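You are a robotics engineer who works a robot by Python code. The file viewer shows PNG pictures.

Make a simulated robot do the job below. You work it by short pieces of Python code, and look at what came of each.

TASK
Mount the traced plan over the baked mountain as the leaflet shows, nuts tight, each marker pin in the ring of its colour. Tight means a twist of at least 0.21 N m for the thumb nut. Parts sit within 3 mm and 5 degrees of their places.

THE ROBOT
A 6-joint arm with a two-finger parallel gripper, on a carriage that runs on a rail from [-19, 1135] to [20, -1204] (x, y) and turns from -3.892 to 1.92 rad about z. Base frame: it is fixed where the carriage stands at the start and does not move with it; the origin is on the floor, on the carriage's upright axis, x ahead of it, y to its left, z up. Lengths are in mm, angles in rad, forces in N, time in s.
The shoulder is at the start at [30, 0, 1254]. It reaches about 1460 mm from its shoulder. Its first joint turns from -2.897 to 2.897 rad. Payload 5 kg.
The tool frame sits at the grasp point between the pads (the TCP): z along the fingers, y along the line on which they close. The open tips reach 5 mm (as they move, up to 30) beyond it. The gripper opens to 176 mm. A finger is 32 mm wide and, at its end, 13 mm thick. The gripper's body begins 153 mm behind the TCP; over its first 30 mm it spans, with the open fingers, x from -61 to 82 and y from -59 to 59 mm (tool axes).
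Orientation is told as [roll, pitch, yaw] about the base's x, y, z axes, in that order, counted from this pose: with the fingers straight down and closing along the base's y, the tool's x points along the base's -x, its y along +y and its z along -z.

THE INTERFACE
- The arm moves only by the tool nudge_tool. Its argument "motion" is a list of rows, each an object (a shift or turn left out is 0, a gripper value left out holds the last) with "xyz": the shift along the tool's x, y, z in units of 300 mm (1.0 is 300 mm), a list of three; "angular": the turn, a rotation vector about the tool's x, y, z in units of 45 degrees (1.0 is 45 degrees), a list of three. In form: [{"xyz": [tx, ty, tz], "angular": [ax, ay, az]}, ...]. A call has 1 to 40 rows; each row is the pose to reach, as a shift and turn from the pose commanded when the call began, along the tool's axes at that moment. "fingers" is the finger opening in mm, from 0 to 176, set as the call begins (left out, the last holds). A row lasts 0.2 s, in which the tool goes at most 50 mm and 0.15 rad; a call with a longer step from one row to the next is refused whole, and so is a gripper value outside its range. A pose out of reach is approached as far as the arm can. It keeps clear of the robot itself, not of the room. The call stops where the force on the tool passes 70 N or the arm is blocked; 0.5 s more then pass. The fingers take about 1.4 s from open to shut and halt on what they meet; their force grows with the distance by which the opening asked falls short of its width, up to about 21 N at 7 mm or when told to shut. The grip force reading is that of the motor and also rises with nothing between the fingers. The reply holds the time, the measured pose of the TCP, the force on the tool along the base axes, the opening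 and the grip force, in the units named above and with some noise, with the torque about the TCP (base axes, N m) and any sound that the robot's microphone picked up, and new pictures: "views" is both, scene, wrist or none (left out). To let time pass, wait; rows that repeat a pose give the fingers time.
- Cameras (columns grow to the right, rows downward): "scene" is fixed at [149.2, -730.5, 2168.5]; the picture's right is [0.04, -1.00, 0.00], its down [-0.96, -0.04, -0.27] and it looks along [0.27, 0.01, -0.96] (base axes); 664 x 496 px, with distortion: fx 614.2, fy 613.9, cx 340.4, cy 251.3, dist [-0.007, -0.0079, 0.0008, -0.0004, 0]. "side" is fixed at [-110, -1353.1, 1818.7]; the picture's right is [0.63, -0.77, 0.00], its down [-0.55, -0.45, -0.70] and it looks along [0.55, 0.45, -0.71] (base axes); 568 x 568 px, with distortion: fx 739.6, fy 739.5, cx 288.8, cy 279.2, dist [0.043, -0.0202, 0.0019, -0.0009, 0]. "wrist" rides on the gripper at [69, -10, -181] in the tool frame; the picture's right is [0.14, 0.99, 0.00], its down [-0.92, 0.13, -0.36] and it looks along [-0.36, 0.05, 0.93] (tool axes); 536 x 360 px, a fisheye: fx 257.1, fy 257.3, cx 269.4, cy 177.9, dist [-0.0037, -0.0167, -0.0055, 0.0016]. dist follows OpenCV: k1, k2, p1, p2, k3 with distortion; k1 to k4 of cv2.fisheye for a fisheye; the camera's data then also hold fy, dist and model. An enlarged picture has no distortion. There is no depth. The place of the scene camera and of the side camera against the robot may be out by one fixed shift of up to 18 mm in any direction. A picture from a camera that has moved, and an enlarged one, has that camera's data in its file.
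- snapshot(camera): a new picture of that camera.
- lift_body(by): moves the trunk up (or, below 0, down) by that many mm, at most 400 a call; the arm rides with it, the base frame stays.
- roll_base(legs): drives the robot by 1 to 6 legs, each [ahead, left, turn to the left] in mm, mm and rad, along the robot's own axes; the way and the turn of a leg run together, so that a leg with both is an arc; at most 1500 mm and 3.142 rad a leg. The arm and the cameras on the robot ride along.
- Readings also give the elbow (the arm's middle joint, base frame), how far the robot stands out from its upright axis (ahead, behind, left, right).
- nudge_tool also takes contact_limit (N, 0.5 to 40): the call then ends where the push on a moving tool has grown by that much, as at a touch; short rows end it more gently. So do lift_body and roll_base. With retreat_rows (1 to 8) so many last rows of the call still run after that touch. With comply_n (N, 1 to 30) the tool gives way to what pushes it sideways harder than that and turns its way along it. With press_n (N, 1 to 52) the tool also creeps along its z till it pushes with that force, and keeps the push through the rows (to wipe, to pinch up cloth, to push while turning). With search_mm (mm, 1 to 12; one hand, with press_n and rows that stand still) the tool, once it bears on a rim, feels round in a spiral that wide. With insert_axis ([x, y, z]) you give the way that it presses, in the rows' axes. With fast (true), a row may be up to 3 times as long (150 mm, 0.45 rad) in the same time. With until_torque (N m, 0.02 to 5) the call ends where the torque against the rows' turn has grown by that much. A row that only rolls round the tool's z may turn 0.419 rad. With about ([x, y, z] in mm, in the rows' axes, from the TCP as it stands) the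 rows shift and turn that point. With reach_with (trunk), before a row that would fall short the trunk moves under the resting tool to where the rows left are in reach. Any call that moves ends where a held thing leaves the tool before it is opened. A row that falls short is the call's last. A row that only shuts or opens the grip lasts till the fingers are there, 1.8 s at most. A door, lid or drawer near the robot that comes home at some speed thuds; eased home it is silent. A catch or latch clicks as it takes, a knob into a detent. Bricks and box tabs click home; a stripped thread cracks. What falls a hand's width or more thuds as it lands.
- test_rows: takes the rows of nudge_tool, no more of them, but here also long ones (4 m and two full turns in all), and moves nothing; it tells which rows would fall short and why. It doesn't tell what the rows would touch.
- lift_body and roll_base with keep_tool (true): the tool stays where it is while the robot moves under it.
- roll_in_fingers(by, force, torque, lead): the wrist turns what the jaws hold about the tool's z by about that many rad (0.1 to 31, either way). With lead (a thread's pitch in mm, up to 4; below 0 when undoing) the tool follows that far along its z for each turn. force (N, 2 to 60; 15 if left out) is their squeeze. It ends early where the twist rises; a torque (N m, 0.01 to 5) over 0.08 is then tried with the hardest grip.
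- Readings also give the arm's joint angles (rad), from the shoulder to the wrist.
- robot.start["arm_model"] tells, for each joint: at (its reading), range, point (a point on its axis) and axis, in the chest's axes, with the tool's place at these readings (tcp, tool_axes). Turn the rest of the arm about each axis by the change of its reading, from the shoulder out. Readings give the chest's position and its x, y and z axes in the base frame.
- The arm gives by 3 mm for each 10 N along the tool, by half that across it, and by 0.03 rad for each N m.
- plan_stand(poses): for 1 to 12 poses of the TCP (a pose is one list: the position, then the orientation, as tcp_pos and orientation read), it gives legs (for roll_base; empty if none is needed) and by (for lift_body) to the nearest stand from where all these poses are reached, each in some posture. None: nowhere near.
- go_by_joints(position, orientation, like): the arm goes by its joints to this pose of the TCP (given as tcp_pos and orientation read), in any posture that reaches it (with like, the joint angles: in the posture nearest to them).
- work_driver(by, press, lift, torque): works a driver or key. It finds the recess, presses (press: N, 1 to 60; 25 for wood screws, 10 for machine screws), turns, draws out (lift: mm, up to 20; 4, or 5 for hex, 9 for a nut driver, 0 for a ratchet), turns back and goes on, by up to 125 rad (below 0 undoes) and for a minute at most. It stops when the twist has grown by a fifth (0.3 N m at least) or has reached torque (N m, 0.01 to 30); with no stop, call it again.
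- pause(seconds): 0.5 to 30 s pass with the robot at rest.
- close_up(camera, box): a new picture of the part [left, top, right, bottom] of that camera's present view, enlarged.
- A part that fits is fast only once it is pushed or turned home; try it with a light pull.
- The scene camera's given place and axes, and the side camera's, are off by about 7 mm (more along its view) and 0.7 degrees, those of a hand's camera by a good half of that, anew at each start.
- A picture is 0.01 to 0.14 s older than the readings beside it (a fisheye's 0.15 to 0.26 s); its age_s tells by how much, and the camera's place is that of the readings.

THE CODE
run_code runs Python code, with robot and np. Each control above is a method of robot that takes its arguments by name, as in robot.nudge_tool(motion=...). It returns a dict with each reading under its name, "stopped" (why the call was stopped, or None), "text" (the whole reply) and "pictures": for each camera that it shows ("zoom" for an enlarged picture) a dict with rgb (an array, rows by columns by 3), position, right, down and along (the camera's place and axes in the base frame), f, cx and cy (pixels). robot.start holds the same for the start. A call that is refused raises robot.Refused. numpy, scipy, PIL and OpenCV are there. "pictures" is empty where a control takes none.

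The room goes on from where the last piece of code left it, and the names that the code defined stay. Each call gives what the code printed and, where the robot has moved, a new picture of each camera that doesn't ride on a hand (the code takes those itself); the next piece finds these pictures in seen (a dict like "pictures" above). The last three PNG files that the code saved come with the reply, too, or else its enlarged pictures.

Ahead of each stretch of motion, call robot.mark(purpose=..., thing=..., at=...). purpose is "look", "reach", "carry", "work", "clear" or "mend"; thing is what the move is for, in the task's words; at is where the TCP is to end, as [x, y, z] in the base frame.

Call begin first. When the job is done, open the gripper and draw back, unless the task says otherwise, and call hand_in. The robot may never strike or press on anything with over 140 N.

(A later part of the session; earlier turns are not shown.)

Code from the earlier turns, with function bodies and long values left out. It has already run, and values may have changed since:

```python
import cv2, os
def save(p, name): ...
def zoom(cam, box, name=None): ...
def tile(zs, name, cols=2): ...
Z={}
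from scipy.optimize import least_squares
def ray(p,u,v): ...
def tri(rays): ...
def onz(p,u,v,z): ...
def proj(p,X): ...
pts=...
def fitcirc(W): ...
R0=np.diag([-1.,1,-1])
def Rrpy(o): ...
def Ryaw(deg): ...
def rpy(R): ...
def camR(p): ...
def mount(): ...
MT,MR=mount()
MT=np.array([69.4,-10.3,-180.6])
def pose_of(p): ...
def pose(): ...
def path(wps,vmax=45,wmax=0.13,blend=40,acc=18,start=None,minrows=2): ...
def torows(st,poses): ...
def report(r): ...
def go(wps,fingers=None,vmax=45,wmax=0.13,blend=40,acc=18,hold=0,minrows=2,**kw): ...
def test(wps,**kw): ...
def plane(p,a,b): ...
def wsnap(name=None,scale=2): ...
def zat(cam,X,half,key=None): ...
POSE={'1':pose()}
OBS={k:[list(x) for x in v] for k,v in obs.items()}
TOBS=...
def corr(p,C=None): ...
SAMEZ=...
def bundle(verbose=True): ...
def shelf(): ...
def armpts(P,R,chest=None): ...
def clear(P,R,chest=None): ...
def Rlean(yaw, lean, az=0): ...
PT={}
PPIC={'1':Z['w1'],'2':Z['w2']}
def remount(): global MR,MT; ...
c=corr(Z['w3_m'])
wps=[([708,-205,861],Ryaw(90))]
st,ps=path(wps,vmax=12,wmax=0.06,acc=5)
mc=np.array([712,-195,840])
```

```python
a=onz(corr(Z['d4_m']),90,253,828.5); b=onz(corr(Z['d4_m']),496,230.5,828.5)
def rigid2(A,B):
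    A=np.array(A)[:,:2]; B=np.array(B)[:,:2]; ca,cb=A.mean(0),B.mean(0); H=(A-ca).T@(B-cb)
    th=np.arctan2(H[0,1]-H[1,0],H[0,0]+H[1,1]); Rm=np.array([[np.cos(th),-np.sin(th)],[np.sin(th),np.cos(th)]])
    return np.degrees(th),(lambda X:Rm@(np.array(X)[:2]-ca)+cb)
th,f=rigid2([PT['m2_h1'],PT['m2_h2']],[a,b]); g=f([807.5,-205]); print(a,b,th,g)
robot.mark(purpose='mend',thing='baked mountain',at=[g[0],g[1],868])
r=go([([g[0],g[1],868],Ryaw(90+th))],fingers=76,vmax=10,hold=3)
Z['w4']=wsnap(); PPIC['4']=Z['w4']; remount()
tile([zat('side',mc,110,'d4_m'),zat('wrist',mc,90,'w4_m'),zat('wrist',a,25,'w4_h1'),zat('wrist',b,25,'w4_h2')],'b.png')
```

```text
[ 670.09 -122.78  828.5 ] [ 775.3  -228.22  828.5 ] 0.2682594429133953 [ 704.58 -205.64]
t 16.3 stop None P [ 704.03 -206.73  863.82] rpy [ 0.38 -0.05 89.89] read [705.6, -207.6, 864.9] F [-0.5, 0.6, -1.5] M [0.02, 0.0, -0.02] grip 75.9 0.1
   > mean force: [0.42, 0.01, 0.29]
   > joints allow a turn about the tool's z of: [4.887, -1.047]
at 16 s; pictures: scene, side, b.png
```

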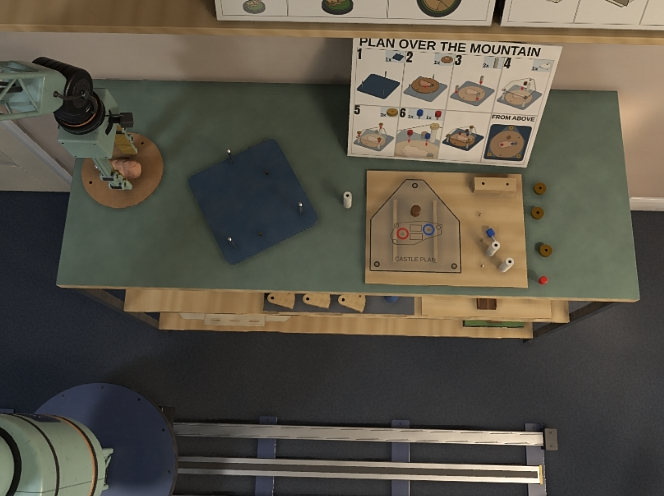

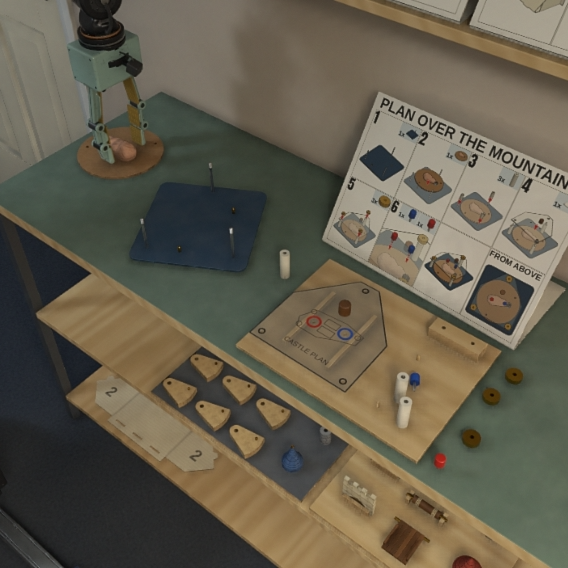

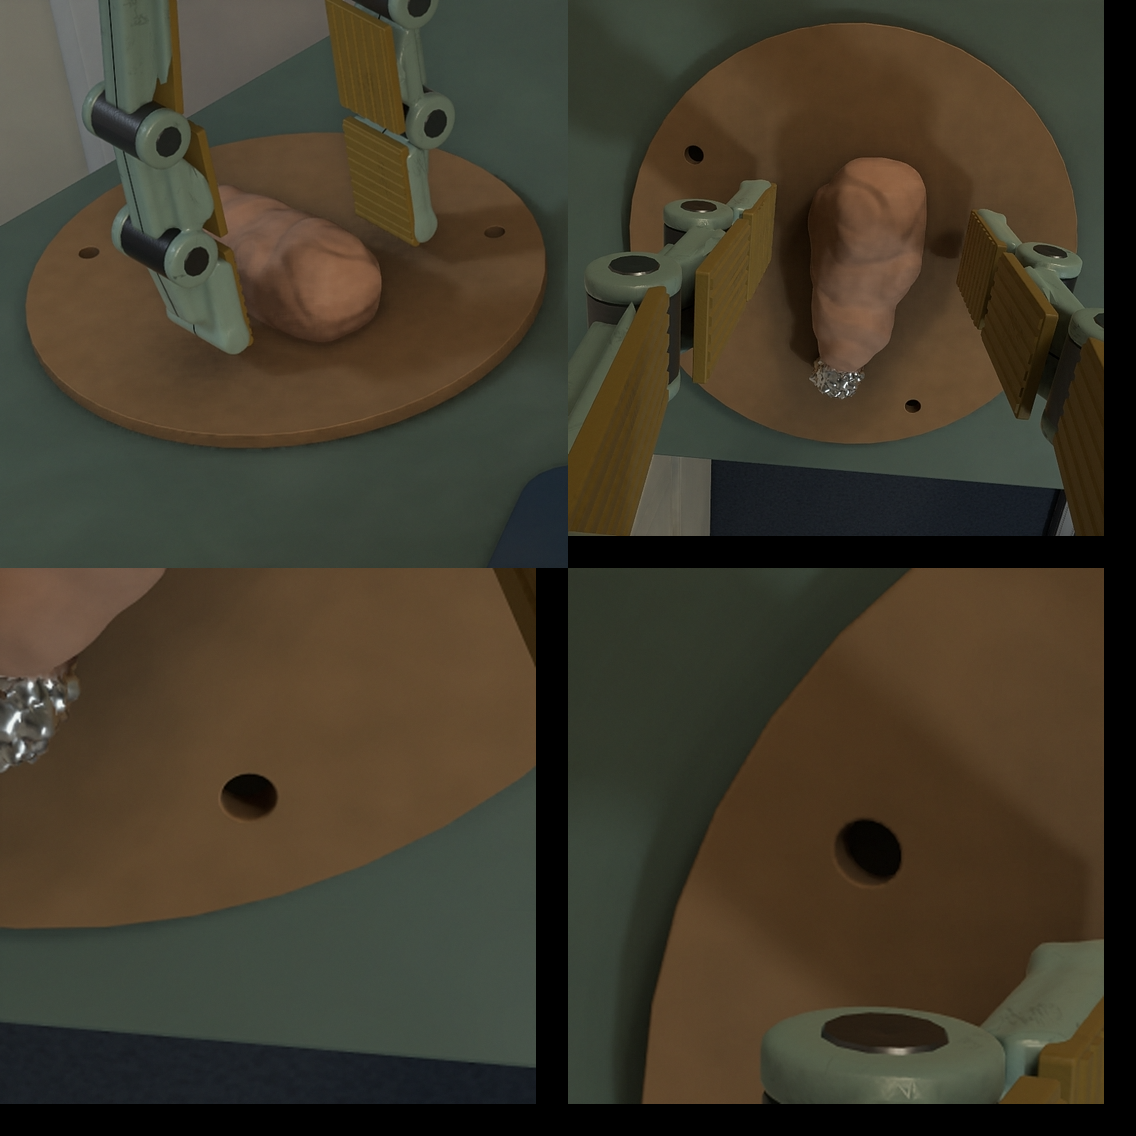

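```python
OBS['m4_h1']=[['w4_h1',248.5,797.5-568],['d4_m',89,253]]
OBS['m4_h2']=[['w4_h2',868-568,852.5-568],['d4_m',494.5,232.5]]
SAMEZ[0]+=['m4_h1','m4_h2']
TOBS['tipL4']=(('4',[16,-38.1,27],[0.7,0.4,3]),[['d4_m',417,246],['w4_m',776-568,184]])
bundle(['m2_h1','m4_h1','m4_h2','tipL4','peg1','peg2'])
print(np.linalg.norm(PT['m4_h1']-PT['m4_h2']),np.linalg.norm(PT['peg1']-PT['peg2']))
robot.mark(purpose='reach',thing='baked mountain',at=[703.5,-206,862])
r=go([([703.5,-206,862],Ryaw(90))],fingers=0,vmax=10,hold=3)
Z['w5']=wsnap()
tile([zat('side',mc,110,'d5_m'),zat('wrist',mc,90,'w5_m')],'b.png')
```

```text
scene [-0.42 -0.55 24.73 -2.85 -6.23  2.09] +- [3.97 3.81 5.86 3.09 2.99 2.99]
side [-3.4   7.76 25.44 -0.46 -4.73 -2.25] +- [4.38 3.93 6.58 2.32 2.11 2.82]
wrist [-0.38  0.22 -8.93 -6.43  2.33  4.99] +- [0.88 1.06 1.49 4.01 3.57 3.58]
peg1 [ 706.4  -529.22  843.86] sd [1.32 1.23 1.78] res [0.27 0.23 0.74]
peg2 [ 558.23 -526.33  843.85] sd [1.09 1.31 1.78] res [0.08 0.08]
m2_h1 [ 773.83 -121.6   827.76] sd [0.52 0.83 1.3 ] res [0.16 0.6  0.19]
m4_h1 [ 670.95 -121.74  827.7 ] sd [0.59 0.73 1.3 ] res [0.05 0.25]
m4_h2 [ 775.62 -228.04  827.71] sd [0.41 0.5  1.3 ] res [0.1 0.8]
tipL4 [ 16.28 -38.09  26.41] sd [0.49 0.32 1.3 ] res [0.36 0.31]
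149.1764201153502 148.19440193655663
t 17.7 stop None P [ 703.9  -205.59  861.49] rpy [-0.24  0.22 90.37] read [704.5, -206.2, 862.6] F [-1.2, 0.9, 6.8] M [0.08, -0.07, -0.03] grip 45.0 21.0
   > mean force: [-0.56, 0.03, 2.78]
   > joints allow a turn about the tool's z of: [4.887, -1.047]
at 18 s; pictures: scene, side, b.png
```

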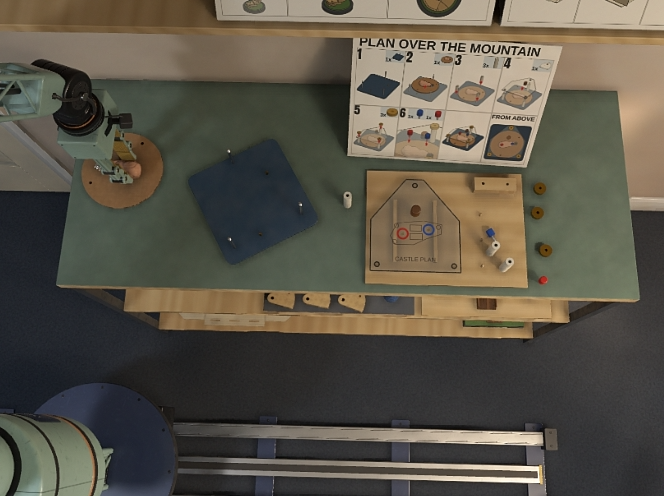

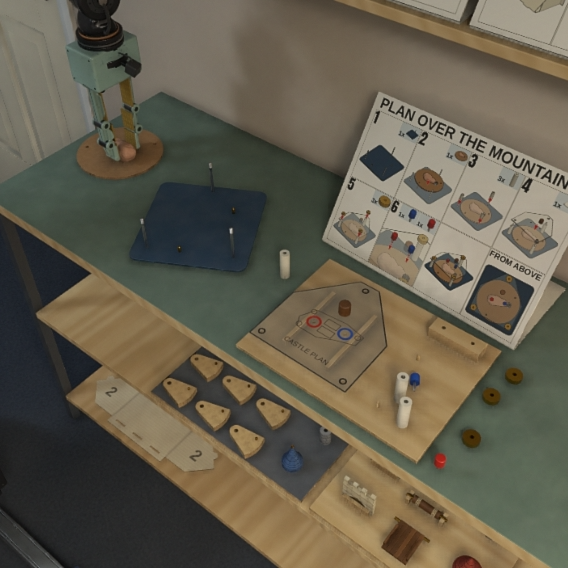

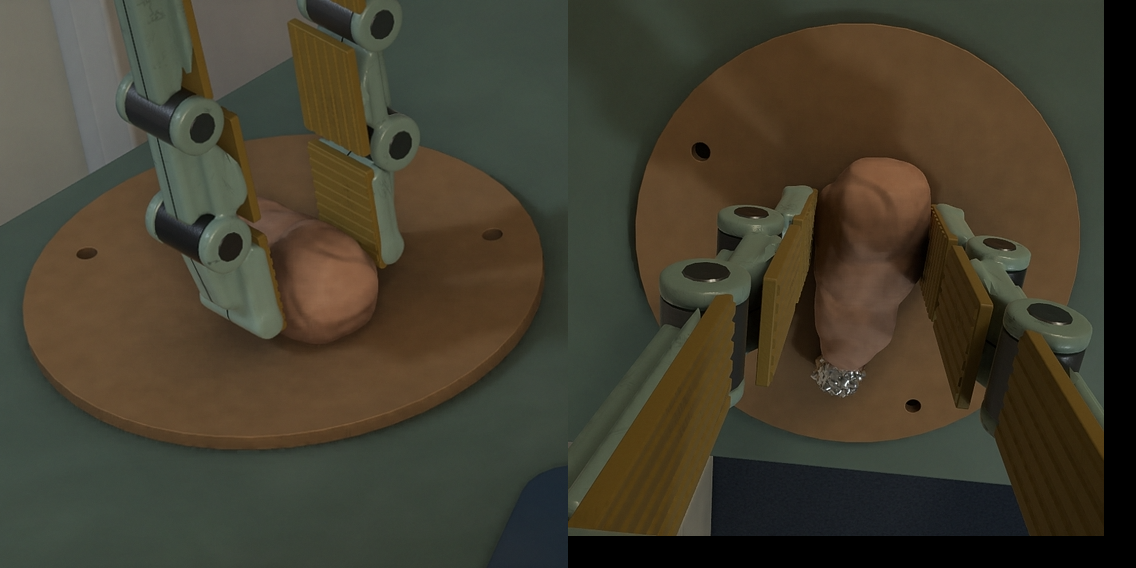

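```python
robot.mark(purpose='carry',thing='baked mountain',at=[622,-495,870])
wps=[([699,-208,892],Ryaw(88)),([630,-310,960],Ryaw(10))]
st,ps=path(wps,vmax=25,wmax=0.13,blend=15,acc=8); print([clear(p,R)[0] for p,R in ps])
r=go(wps,vmax=25,wmax=0.13,blend=15,acc=8,hold=3)
Z['w6']=wsnap('a.png'); PPIC['6']=Z['w6']; remount()
P5,R5=pose_of(Z['w5']); P,R=pose()
HT=[R5.T@(onz(corr(Z['w5_m']),u-568,v,827.7)-P5) for u,v in ((913,406),(700.5,151.5))]
tile([zat('wrist',P+R@HT[0],25,'w6_h1'),zat('wrist',P+R@HT[1],25,'w6_h2'),zat('side',P+[0,0,-30],115,'d6_m'),zat('scene',P+[0,0,-30],115,'s6_m')],'b.png')
tile([zat('wrist',PT['peg1'],25,'w6_p1'),zat('wrist',PT['peg2'],25,'w6_p2'),zat('wrist',PT['rodA_top'],25,'w6_A'),zat('wrist',PT['rodB_top'],25,'w6_B'),zat('wrist',PT['rodC_top'],25,'w6_C'),zat('wrist',PT['sp1'],25,'w6_sp1')],'c.png',3)
```

```text
[40.0, 36.2, 32.3, 33.2, 34.7, 36.1, 37.5, 40.3, 38.9, 38.7, 39.1, 40.7, 42.8, 44.5, 45.1]
t 21.4 stop None P [ 629.62 -310.28  959.99] rpy [ 0.33  0.39 10.15] read [630.7, -310.8, 961.0] F [-0.3, 0.6, -1.7] M [0.0, 0.02, 0.02] grip 45.0 20.4
   > mean force: [-0.14, -0.42, -1.7]
   > joints allow a turn about the tool's z of: [3.665, -2.269]
at 21 s; pictures: scene, side, a.png, b.png, c.png
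```

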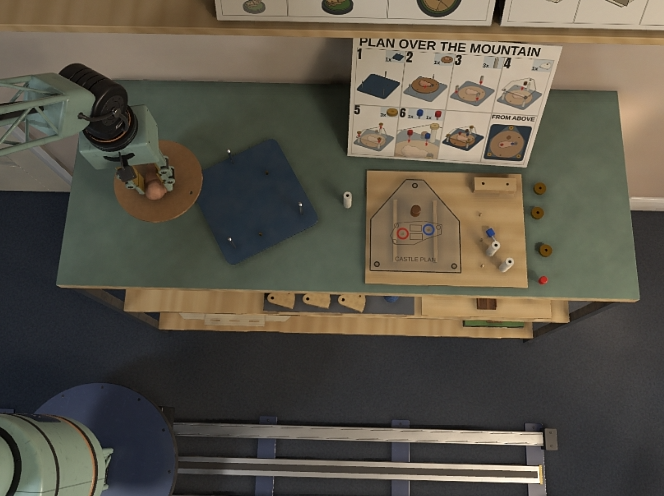

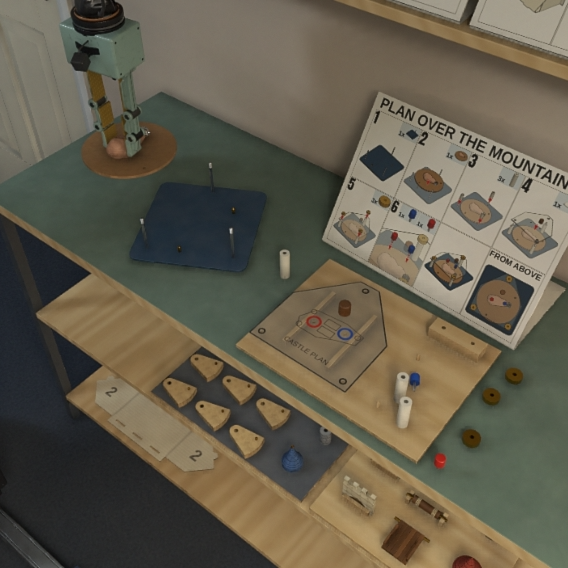

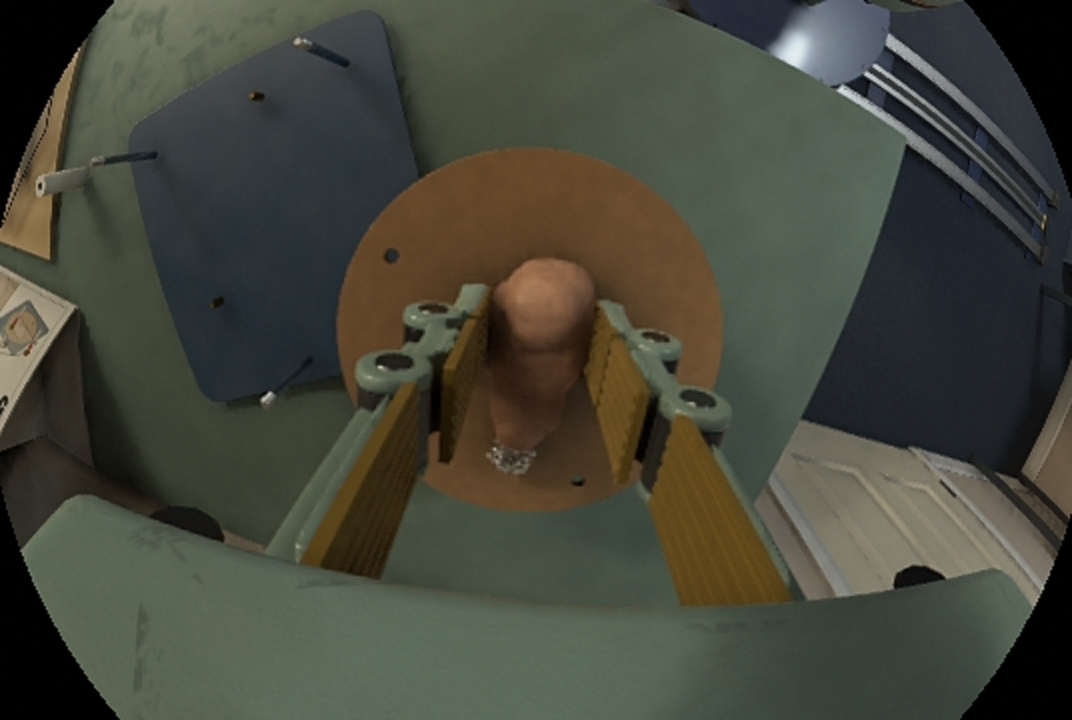

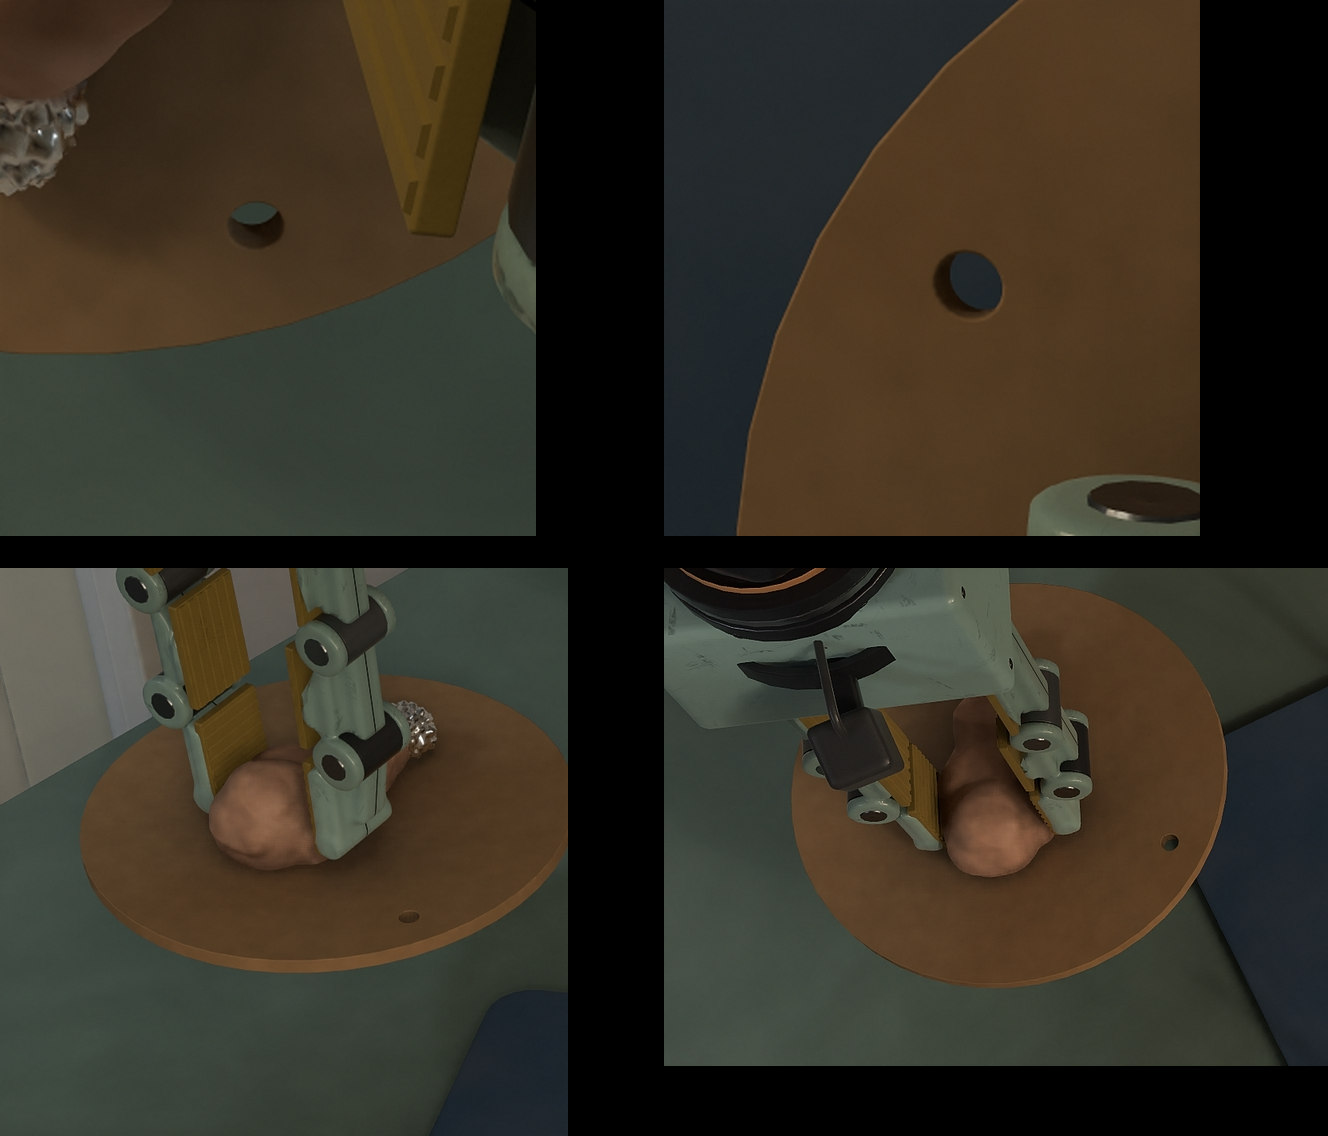

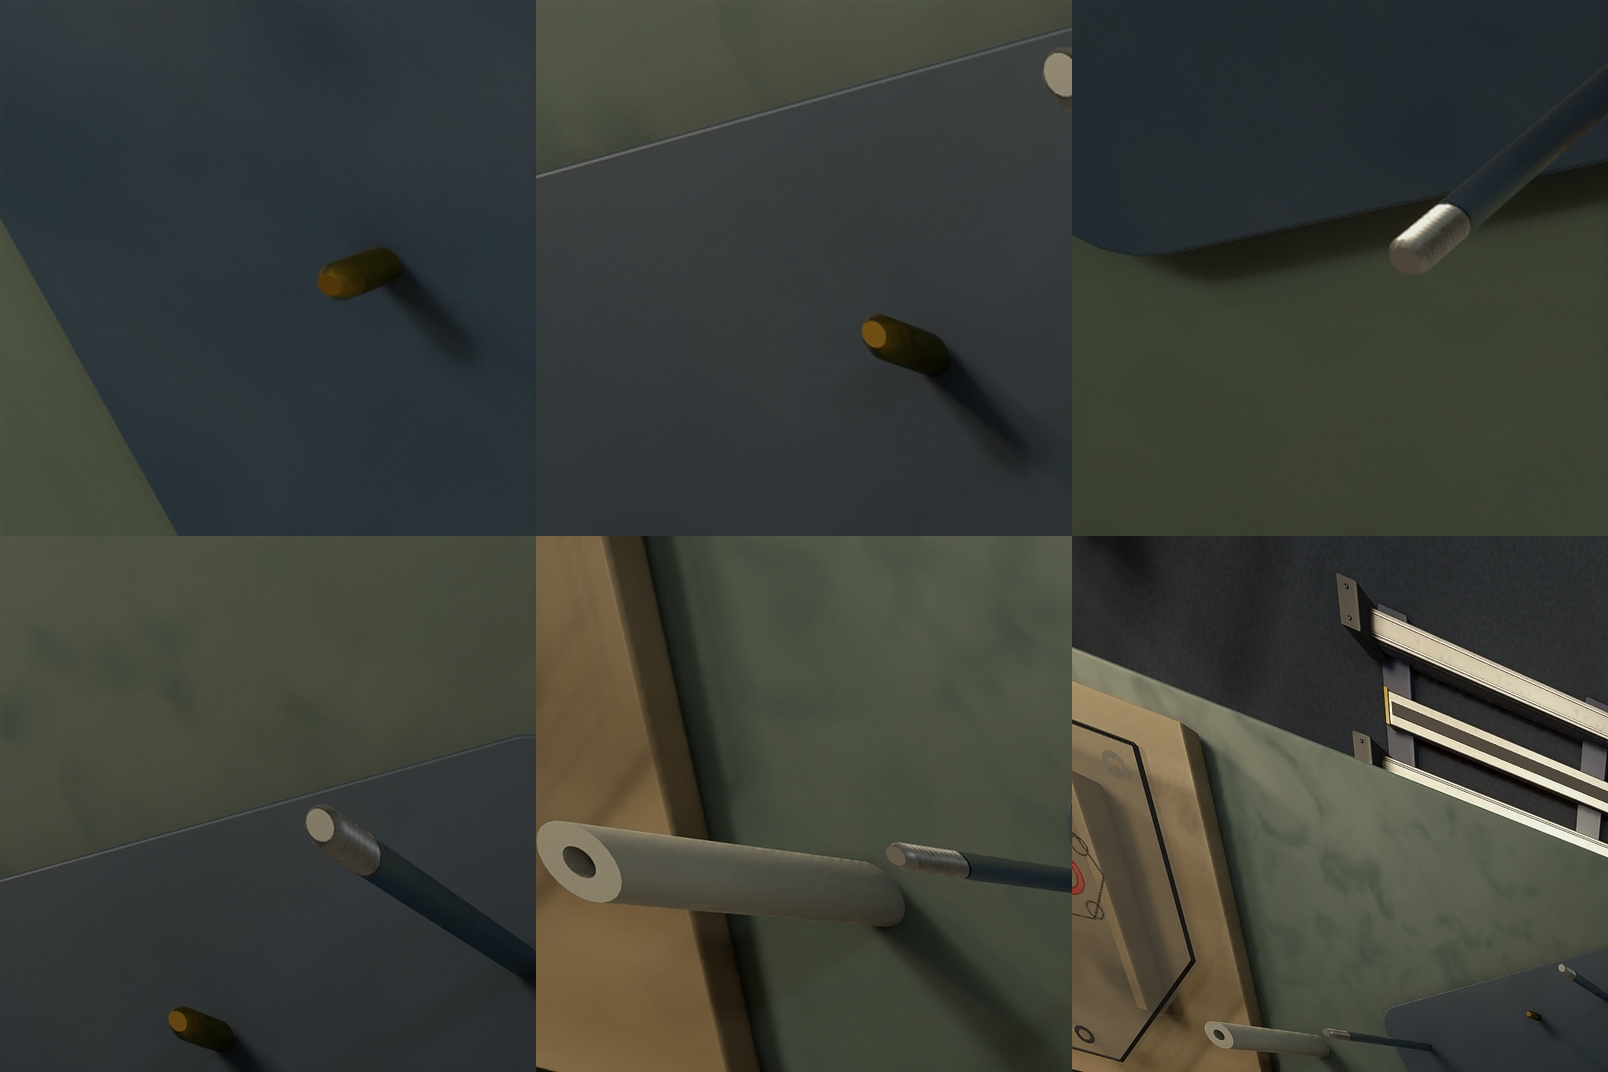

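```python
ks=['peg1','peg2','rodA_top','rodB_top','rodC_top','sp1']
def crop(z,X,h=40,s=4):
    u,v=np.round(proj(corr(z),X)[0]).astype(int); im=np.pad(np.asarray(z['rgb']),((h,h),(h,h),(0,0)))[v:v+2*h,u:u+2*h]
    q=dict(z); im=cv2.resize(im.astype(np.uint8),None,fx=s,fy=s,interpolation=cv2.INTER_CUBIC)
    q['rgb']=(255*(im/255.)**0.65).astype(np.uint8); q['f']=z['f']*s; q['cx']=(z['cx']-(u-h)+0.5)*s-0.5; q['cy']=(z['cy']-(v-h)+0.5)*s-0.5
    return q
L=[]
for cam,pre in (('scene','s'),('side','d')):
    for k in ks:
        Z[pre+'z_'+k]=crop(zat(cam,PT[k],70),PT[k],32,4); L.append(Z[pre+'z_'+k])
tile(L,'a.png',6)
```

```text
at 21 s; pictures: a.png
```

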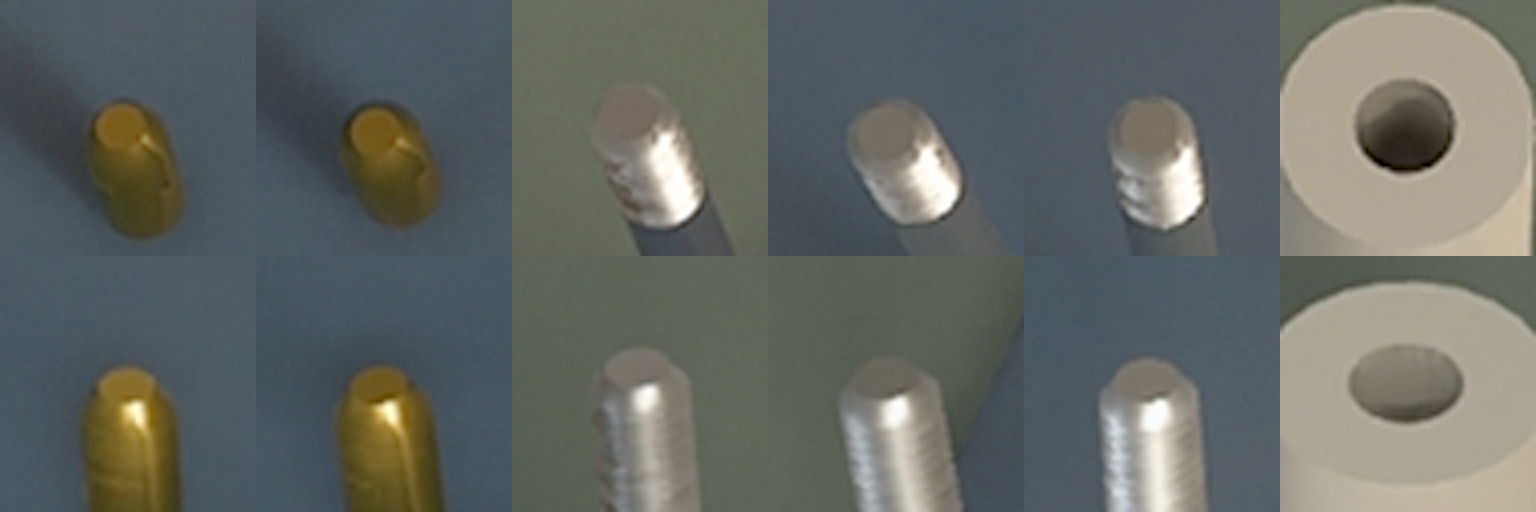

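```python
sp=[(121,127),(374,131),(629,116),(885,131),(1149,127),(1406,126)]; dp=[(126,384),(379,384),(638,369),(887,378),(1148,380),(1406,383)]
wp=[('w6_p1',330.5,283),('w6_p2',874-536,334),('w6_A',1406-1072,259),('w6_B',320,825.5-536),('w6_C',896-536,855.5-536),('w6_C',579-536,862-536)]
for i,k in enumerate(ks):
    old=[o for o in OBS[k] if o[0].startswith('w')]
    OBS[k]=old+[['sz_'+k,sp[i][0]-256*i,sp[i][1],2.0],['dz_'+k,dp[i][0]-256*i,dp[i][1]-256,2.0],list(wp[i])]
TOBS['bh2']=(('6',list(HT[1]),[10,10,10]),[['w6_h2',969-664,284.5],['d6_m',409,917-568],['s6_m',1170-664,843.5-568]])
OBS['pA'].append(['w6_sp1',1084.5-1072,1034.5-536,2]); OBS['pB'].append(['w6_sp1',1116-1072,765-536,3])
bundle()
print(np.linalg.norm(PT['m4_h1']-PT['m4_h2']),np.linalg.norm(PT['peg1']-PT['peg2']))
print([np.linalg.norm(PT[a]-PT[b]) for a,b in (('rodA_top','rodB_top'),('rodA_top','rodC_top'),('rodB_top','rodC_top'),('pA','pB'),('pA','pC'),('pB','pC'))])
print(mount()[0])
```

```text
scene [-3.41 -1.85 24.85 -2.54 -4.   -0.67] +- [2.76 3.06 4.58 2.3  1.93 2.4 ]
side [-1.67  4.51 24.34 -2.02 -5.24 -4.36] +- [3.6  2.56 4.98 1.4  1.75 2.2 ]
wrist [-0.6  -0.22 -8.53 -8.31  1.96  4.57] +- [0.57 0.76 1.31 2.18 2.17 2.8 ]
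m_h1 [ 693.68 -120.91  827.52] sd [0.57 0.75 1.23] res [0.17 0.24 0.84]
m_h2 [ 794.94 -229.72  827.52] sd [0.57 0.66 1.23] res [0.19 0.19]
rodA_top [ 731.33 -448.08  904.01] sd [0.72 0.5  1.24] res [2.15 0.15 0.04 0.25]
rodB_top [ 527.92 -469.29  904.06] sd [0.55 0.66 1.24] res [0.03 0.05 0.02]
rodC_top [ 612.93 -614.92  904.04] sd [0.9  1.05 1.26] res [0.02 0.01 0.08]
rodA_bot [ 730.54 -448.94  830.34] sd [1.78 1.4  2.08] res [0.67 0.64 0.85]
rodB_bot [ 527.61 -469.29  830.33] sd [1.16 1.19 2.08] res [0.81 0.59 0.34]
rodC_bot [ 611.97 -615.21  830.34] sd [1.94 1.87 2.08] res [0.47 0.41]
peg1 [ 708.16 -528.2   843.25] sd [0.84 0.73 1.33] res [2.17 0.06 0.04 0.17]
peg2 [ 559.59 -525.35  843.26] sd [0.65 0.82 1.33] res [0.05 0.03 0.03]
sp1 [ 643.36 -716.49  879.94] sd [1.19 1.38 1.41] res [0.03 0.04 0.21]
pA [ 686.62 -867.58  846.18] sd [1.72 1.93 1.63] res [0.1  0.11 0.55]
pB [ 498.99 -786.51  846.19] sd [1.27 1.82 1.63] res [0.11 0.09 0.26]
pC [ 501.73 -955.08  846.19] sd [1.64 2.4  1.63] res [0.14 0.1 ]
pred [ 571.31 -841.77  846.19] sd [1.46 1.93 1.63] res [0.09 0.1 ]
pblue [ 583.06 -899.08  846.18] sd [1.61 2.12 1.63] res [0.06 0.05]
knob [ 622.3  -868.53  867.  ] sd [1.69 1.98 1.93] res [0.21 0.17]
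sp2 [  541.07 -1037.47   887.22] sd [1.88 2.65 1.84] res [0.16 0.13]
sp3 [  505.89 -1066.04   887.21] sd [1.9  2.79 1.84] res [0.18 0.11]
nut1 [  698.   -1155.29   834.29] sd [2.42 2.94 1.96] res [0.12 0.08]
nut2 [  638.16 -1147.03   834.3 ] sd [2.28 2.96 1.96] res [0.14 0.1 ]
nut3 [  550.41 -1161.49   834.3 ] sd [2.17 3.11 1.96] res [0.28 0.19]
red [  478.49 -1147.66   853.24] sd [2.01 3.11 1.85] res [0.05 0.03]
blk1 [  696.46 -1021.09   851.44] sd [2.11 2.46 1.92] res [0.06 0.04]
blk2 [  697.33 -1075.68   851.44] sd [2.25 2.65 1.92] res [0.07 0.05]
tray_c1 [  732.62 -1114.62   828.48] sd [2.43 2.77 1.75] res [0.51 0.47]
tray_c2 [  465.37 -1118.53   828.46] sd [1.99 3.05 1.75] res [0.47 0.29]
tray_c3 [ 726.44 -758.42  828.46] sd [1.55 1.58 1.74] res [0.32 0.28]
tray_c4 [ 459.25 -763.23  828.43] sd [1.23 1.82 1.74] res [0.58 0.68]
m2_h1 [ 774.07 -121.29  827.53] sd [0.46 0.75 1.23] res [0.12 0.5  0.06]
m2_h2 [ 878.56 -227.22  827.52] sd [0.66 0.66 1.23] res [0.07 0.13 0.13 0.17]
m4_h1 [ 671.19 -121.55  827.47] sd [0.49 0.61 1.23] res [0.08 0.4 ]
m4_h2 [ 775.86 -227.86  827.5 ] sd [0.39 0.42 1.23] res [0.09 0.72]
tipL1 [ 15.99 -35.92  25.43] sd [0.43 0.3  1.24] res [0.57 0.26 0.49]
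tipR1 [16.02 36.3  25.98] sd [0.44 0.39 1.25] res [0.15 0.46 0.22]
tipL2 [ 16.66 -36.3   25.84] sd [0.55 0.43 1.25] res [0.14 0.29]
tipL2b [-15.57 -36.07  26.34] sd [0.57 0.4  1.23] res [0.1  0.19]
tipL3 [ 15.1  -35.81  27.81] sd [0.48 0.3  1.47] res [0.6  0.29]
tipL4 [ 16.28 -38.2   26.46] sd [0.45 0.31 1.25] res [0.41 0.23]
bh2 [ 23.34 -70.29  35.79] sd [0.38 0.35 1.28] res [0.05 0.15 0.64]
149.1864287170675 148.5902276625934
[np.float64(204.50811233078545), np.float64(204.5839169953252), np.float64(168.6215486273055), np.float64(204.39110795892626), np.float64(204.54236525708848), np.float64(168.58994292262585)]
[  69.51   -9.03 -181.34]
at 21 s; pictures: none, as the robot has not moved
```

```python
from scipy.ndimage import map_coordinates, gaussian_filter
for k in OBS: OBS[k]=[o for o in OBS[k] if not o[0].startswith('w1')]
def edgepts(z,X,Xo,w=6,thr=3):
    """find edges near the projected points X, searching toward Xo"""
    c=corr(z); uv=proj(c,X); n=proj(c,Xo)-uv; n/=np.linalg.norm(n,axis=1,keepdims=True)
    im=gaussian_filter(np.asarray(z['rgb']).astype(float),(0.7,0.7,0)); s=np.arange(-w,w+.01,0.25); out=[]
    for i,(a,b) in enumerate(zip(uv,n)):
        q=a+s[:,None]*b
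        if q.min()<1 or q[:,0].max()>im.shape[1]-2 or q[:,1].max()>im.shape[0]-2: continue
        pr=np.stack([map_coordinates(im[...,j],[q[:,1],q[:,0]],order=1) for j in range(3)],1)
        g=np.linalg.norm(gaussian_filter(np.gradient(pr,axis=0),(2,0)),axis=1)*4; j=g.argmax()
        if g[j]>thr and 1<j<len(s)-2: out.append((i,q[j]))
    return out
def circ(C,n,Rr,t):
    n=np.array(n,float)/np.linalg.norm(n); a=np.cross([0,1,0],n); a/=np.linalg.norm(a); b=np.cross(n,a)
    return np.array(C)+Rr*(np.cos(t)[:,None]*a+np.sin(t)[:,None]*b)
P,R=POSE['6']; h2=P+R@PT['bh2']; h1=onz(corr(Z['w6_h1']),256,225,h2[2]+1); print(np.linalg.norm(h1-h2))
W=np.array([onz(corr(Z['s_m']),u,v,PT['m_h1'][2]) for u,v in pts]); bc,bR,_=fitcirc(W); print(bc,bR)
th,f=rigid2([PT['m_h1'],PT['m_h2']],[h1,h2]); x=np.r_[f(bc),h2[2]+1,0,0,bR]
Z['w6_m']=zat('wrist',P+[10,0,-35],105)
t=np.linspace(0,2*np.pi,200,endpoint=False)
for it,w in enumerate((7,3,2.5)):
    E=[]
    for k in ('w6_m','s6_m','d6_m'):
        X=circ(x[:3],[x[3],x[4],1],x[5],t); m=((X-x[:3])[:,:2]*(X-Z[k]['position'])[:,:2]).sum(1)>0
        E+=[ray(corr(Z[k]),*q) for i,q in edgepts(Z[k],X[m],x[:3]+(X[m]-x[:3])*1.01,w)]
    O=np.array([e[0] for e in E]); D=np.array([e[1] for e in E])
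    def fr(x):
        n=np.array([x[3],x[4],1]); s=((x[:3]-O)@n)/(D@n); return np.linalg.norm(O+D*s[:,None]-x[:3],axis=1)-x[5]
    s=least_squares(fr,x,loss='cauchy',f_scale=0.3); x=s.x; print(x[:3],np.degrees(x[3:5]),x[5],len(E),np.median(abs(s.fun)))
n=np.array([x[3],x[4],1]); n/=np.linalg.norm(n)
def onpl(p,u,v,C,n):
    o,d=ray(p,u,v); return o+d*((C-o)@n)/(d@n)
h1=onpl(corr(Z['w6_h1']),256,225,x[:3],n); h2=onpl(corr(Z['w6_h2']),305,284.5,x[:3],n); print(h1,h2,np.linalg.norm(h1-h2))
BT=dict(h1=R.T@(h1-P),h2=R.T@(h2-P),n=R.T@n,c=R.T@(x[:3]-P)); print(BT)
```

```text
148.92507081848322
[ 728.03 -190.13] 93.64021337278042
[ 644.47 -310.11  925.07] [ 0.35 -0.38] 93.96295042356408 356 0.12177849365800597
[ 644.48 -310.09  925.08] [ 0.35 -0.37] 93.96996936808193 334 0.11273882328899987
[ 644.47 -310.09  925.11] [ 0.35 -0.36] 93.96015389853875 326 0.10688833475610693
[ 706.42 -262.95  925.03] [ 618.66 -383.27  924.81] 148.92497976222646
{'h1': array([-84.15,  32.87,  34.75]), 'h2': array([ 23.43, -70.1 ,  35.11]), 'n': array([ 0., -0., -1.]), 'c': array([-14.87,  -2.61,  34.93])}
at 21 s; pictures: 184_zoom.png
```

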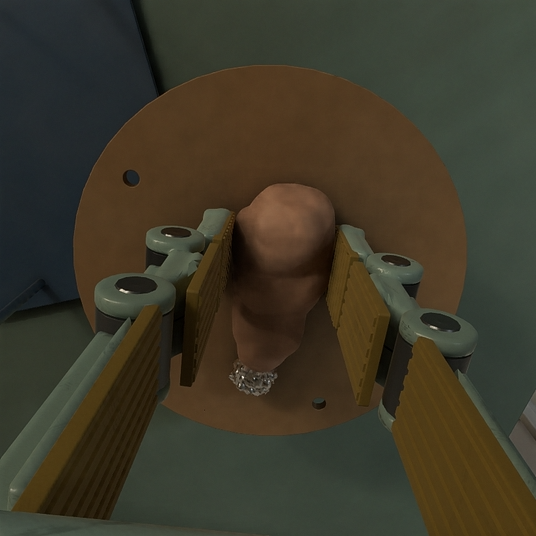

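```python
bundle(['peg1','peg2'])
def target(Tpts,Wpts):
    A=[R0@np.array(p) for p in Tpts]; th,f=rigid2(A,Wpts); return f([0,0]),th
xy,yw=target([BT['h1'],BT['h2']],[PT['peg1'],PT['peg2']]); print(xy,yw)
cc=np.r_[xy,0]+Ryaw(yw)@BT['c']; print(cc,[np.linalg.norm((PT[k]-cc)[:2]) for k in ('rodA_top','rodB_top','rodC_top')])
robot.mark(purpose='carry',thing='baked mountain',at=[xy[0],xy[1],870])
wps=[([xy[0],xy[1],968],Ryaw(yw)),([xy[0],xy[1],890],Ryaw(yw))]
st,ps=path(wps,vmax=26,wmax=0.13,blend=18,acc=7)
for p,R in ps:
    c=p+R@BT['c']; print(p,clear(p,R)[0],round(c[2]-6-904,1),round(min(np.linalg.norm((PT[k]-c)[:2]) for k in ('rodA_top','rodB_top','rodC_top'))-97,1))
```

```text
scene [-3.39 -1.7  25.4  -2.78 -4.27  0.48] +- [2.8  3.11 4.74 2.35 1.98 2.56]
side [-2.97  4.85 25.06 -1.93 -4.69 -3.41] +- [3.74 2.59 5.16 1.41 1.8  2.32]
wrist [-0.49 -0.04 -8.38 -7.6   1.48  6.09] +- [0.58 0.78 1.32 2.35 2.25 2.99]
peg1 [ 707.75 -528.15  843.28] sd [0.9  0.76 1.33] res [0.06 0.03 0.18]
peg2 [ 559.27 -525.15  843.29] sd [0.7  0.85 1.33] res [0.05 0.05 0.05]
[ 625.15 -492.04] -44.90047682680139
[ 633.84 -504.38  -34.93] [np.float64(112.31118583830379), np.float64(111.83300266635771), np.float64(112.43021510964255)]
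[ 629.55 -314.22  960.32] 43.0 15.3 62.4
[ 629.29 -324.68  960.77] 43.1 15.7 53.2
[ 628.87 -341.67  961.51] 43.3 16.5 39.0
[ 628.29 -365.21  962.52] 43.7 17.5 21.4
[ 627.69 -389.49  963.57] 44.2 18.6 7.0
[ 627.08 -413.77  964.62] 44.8 19.6 -2.1
[ 626.48 -438.05  965.67] 45.4 20.7 -4.2
[ 625.88 -462.33  966.72] 46.2 21.8 0.9
[ 625.34 -484.37  965.3 ] 47.5 20.4 10.9
[ 625.15 -492.04  948.06] 53.9 3.1 14.8
[ 625.15 -492.04  923.18] 67.2 -21.8 14.8
[ 625.15 -492.04  905.21] 78.9 -39.7 14.8
[ 625.15 -492.04  894.15] 87.1 -50.8 14.8
[ 625.15 -492.04  890.  ] 89.3 -54.9 14.8
at 21 s; pictures: none, as the robot has not moved
```

```python
r=go(wps,vmax=24,wmax=0.13,blend=18,acc=7,hold=3)
Z['w7']=wsnap('a.png'); PPIC['7']=Z['w7']; remount(); P,R=POSE['7']
tile([zat('wrist',P+R@BT['h1'],25,'w7_h1'),zat('wrist',P+R@BT['h2'],25,'w7_h2'),zat('wrist',PT['rodA_top'],20,'w7_A'),zat('wrist',PT['rodB_top'],20,'w7_B'),zat('wrist',PT['rodC_top'],20,'w7_C'),zat('wrist',PT['sp1'],25,'w7_sp1')],'b.png',3)
tile([zat('side',P+R@BT['c'],110,'d7_m'),zat('scene',P+R@BT['c'],105,'s7_m')],'c.png')
print(P+R@BT['h1']-PT['peg1'],P+R@BT['h2']-PT['peg2'])
```

```text
t 25.1 stop None P [ 623.32 -491.1   889.79] rpy [  0.25  -0.32 -45.01] read [623.6, -491.5, 889.2] F [0.3, -0.1, -2.8] M [0.04, 0.0, 0.0] grip 45.0 20.4
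   > mean force: [-0.11, 0.01, -2.16]
   > joints allow a turn about the tool's z of: [2.793, -2.967]
[-1.5   0.77 12.3 ] [-1.9   1.07 10.92]
at 25 s; pictures: scene, side, a.png, b.png, c.png
```

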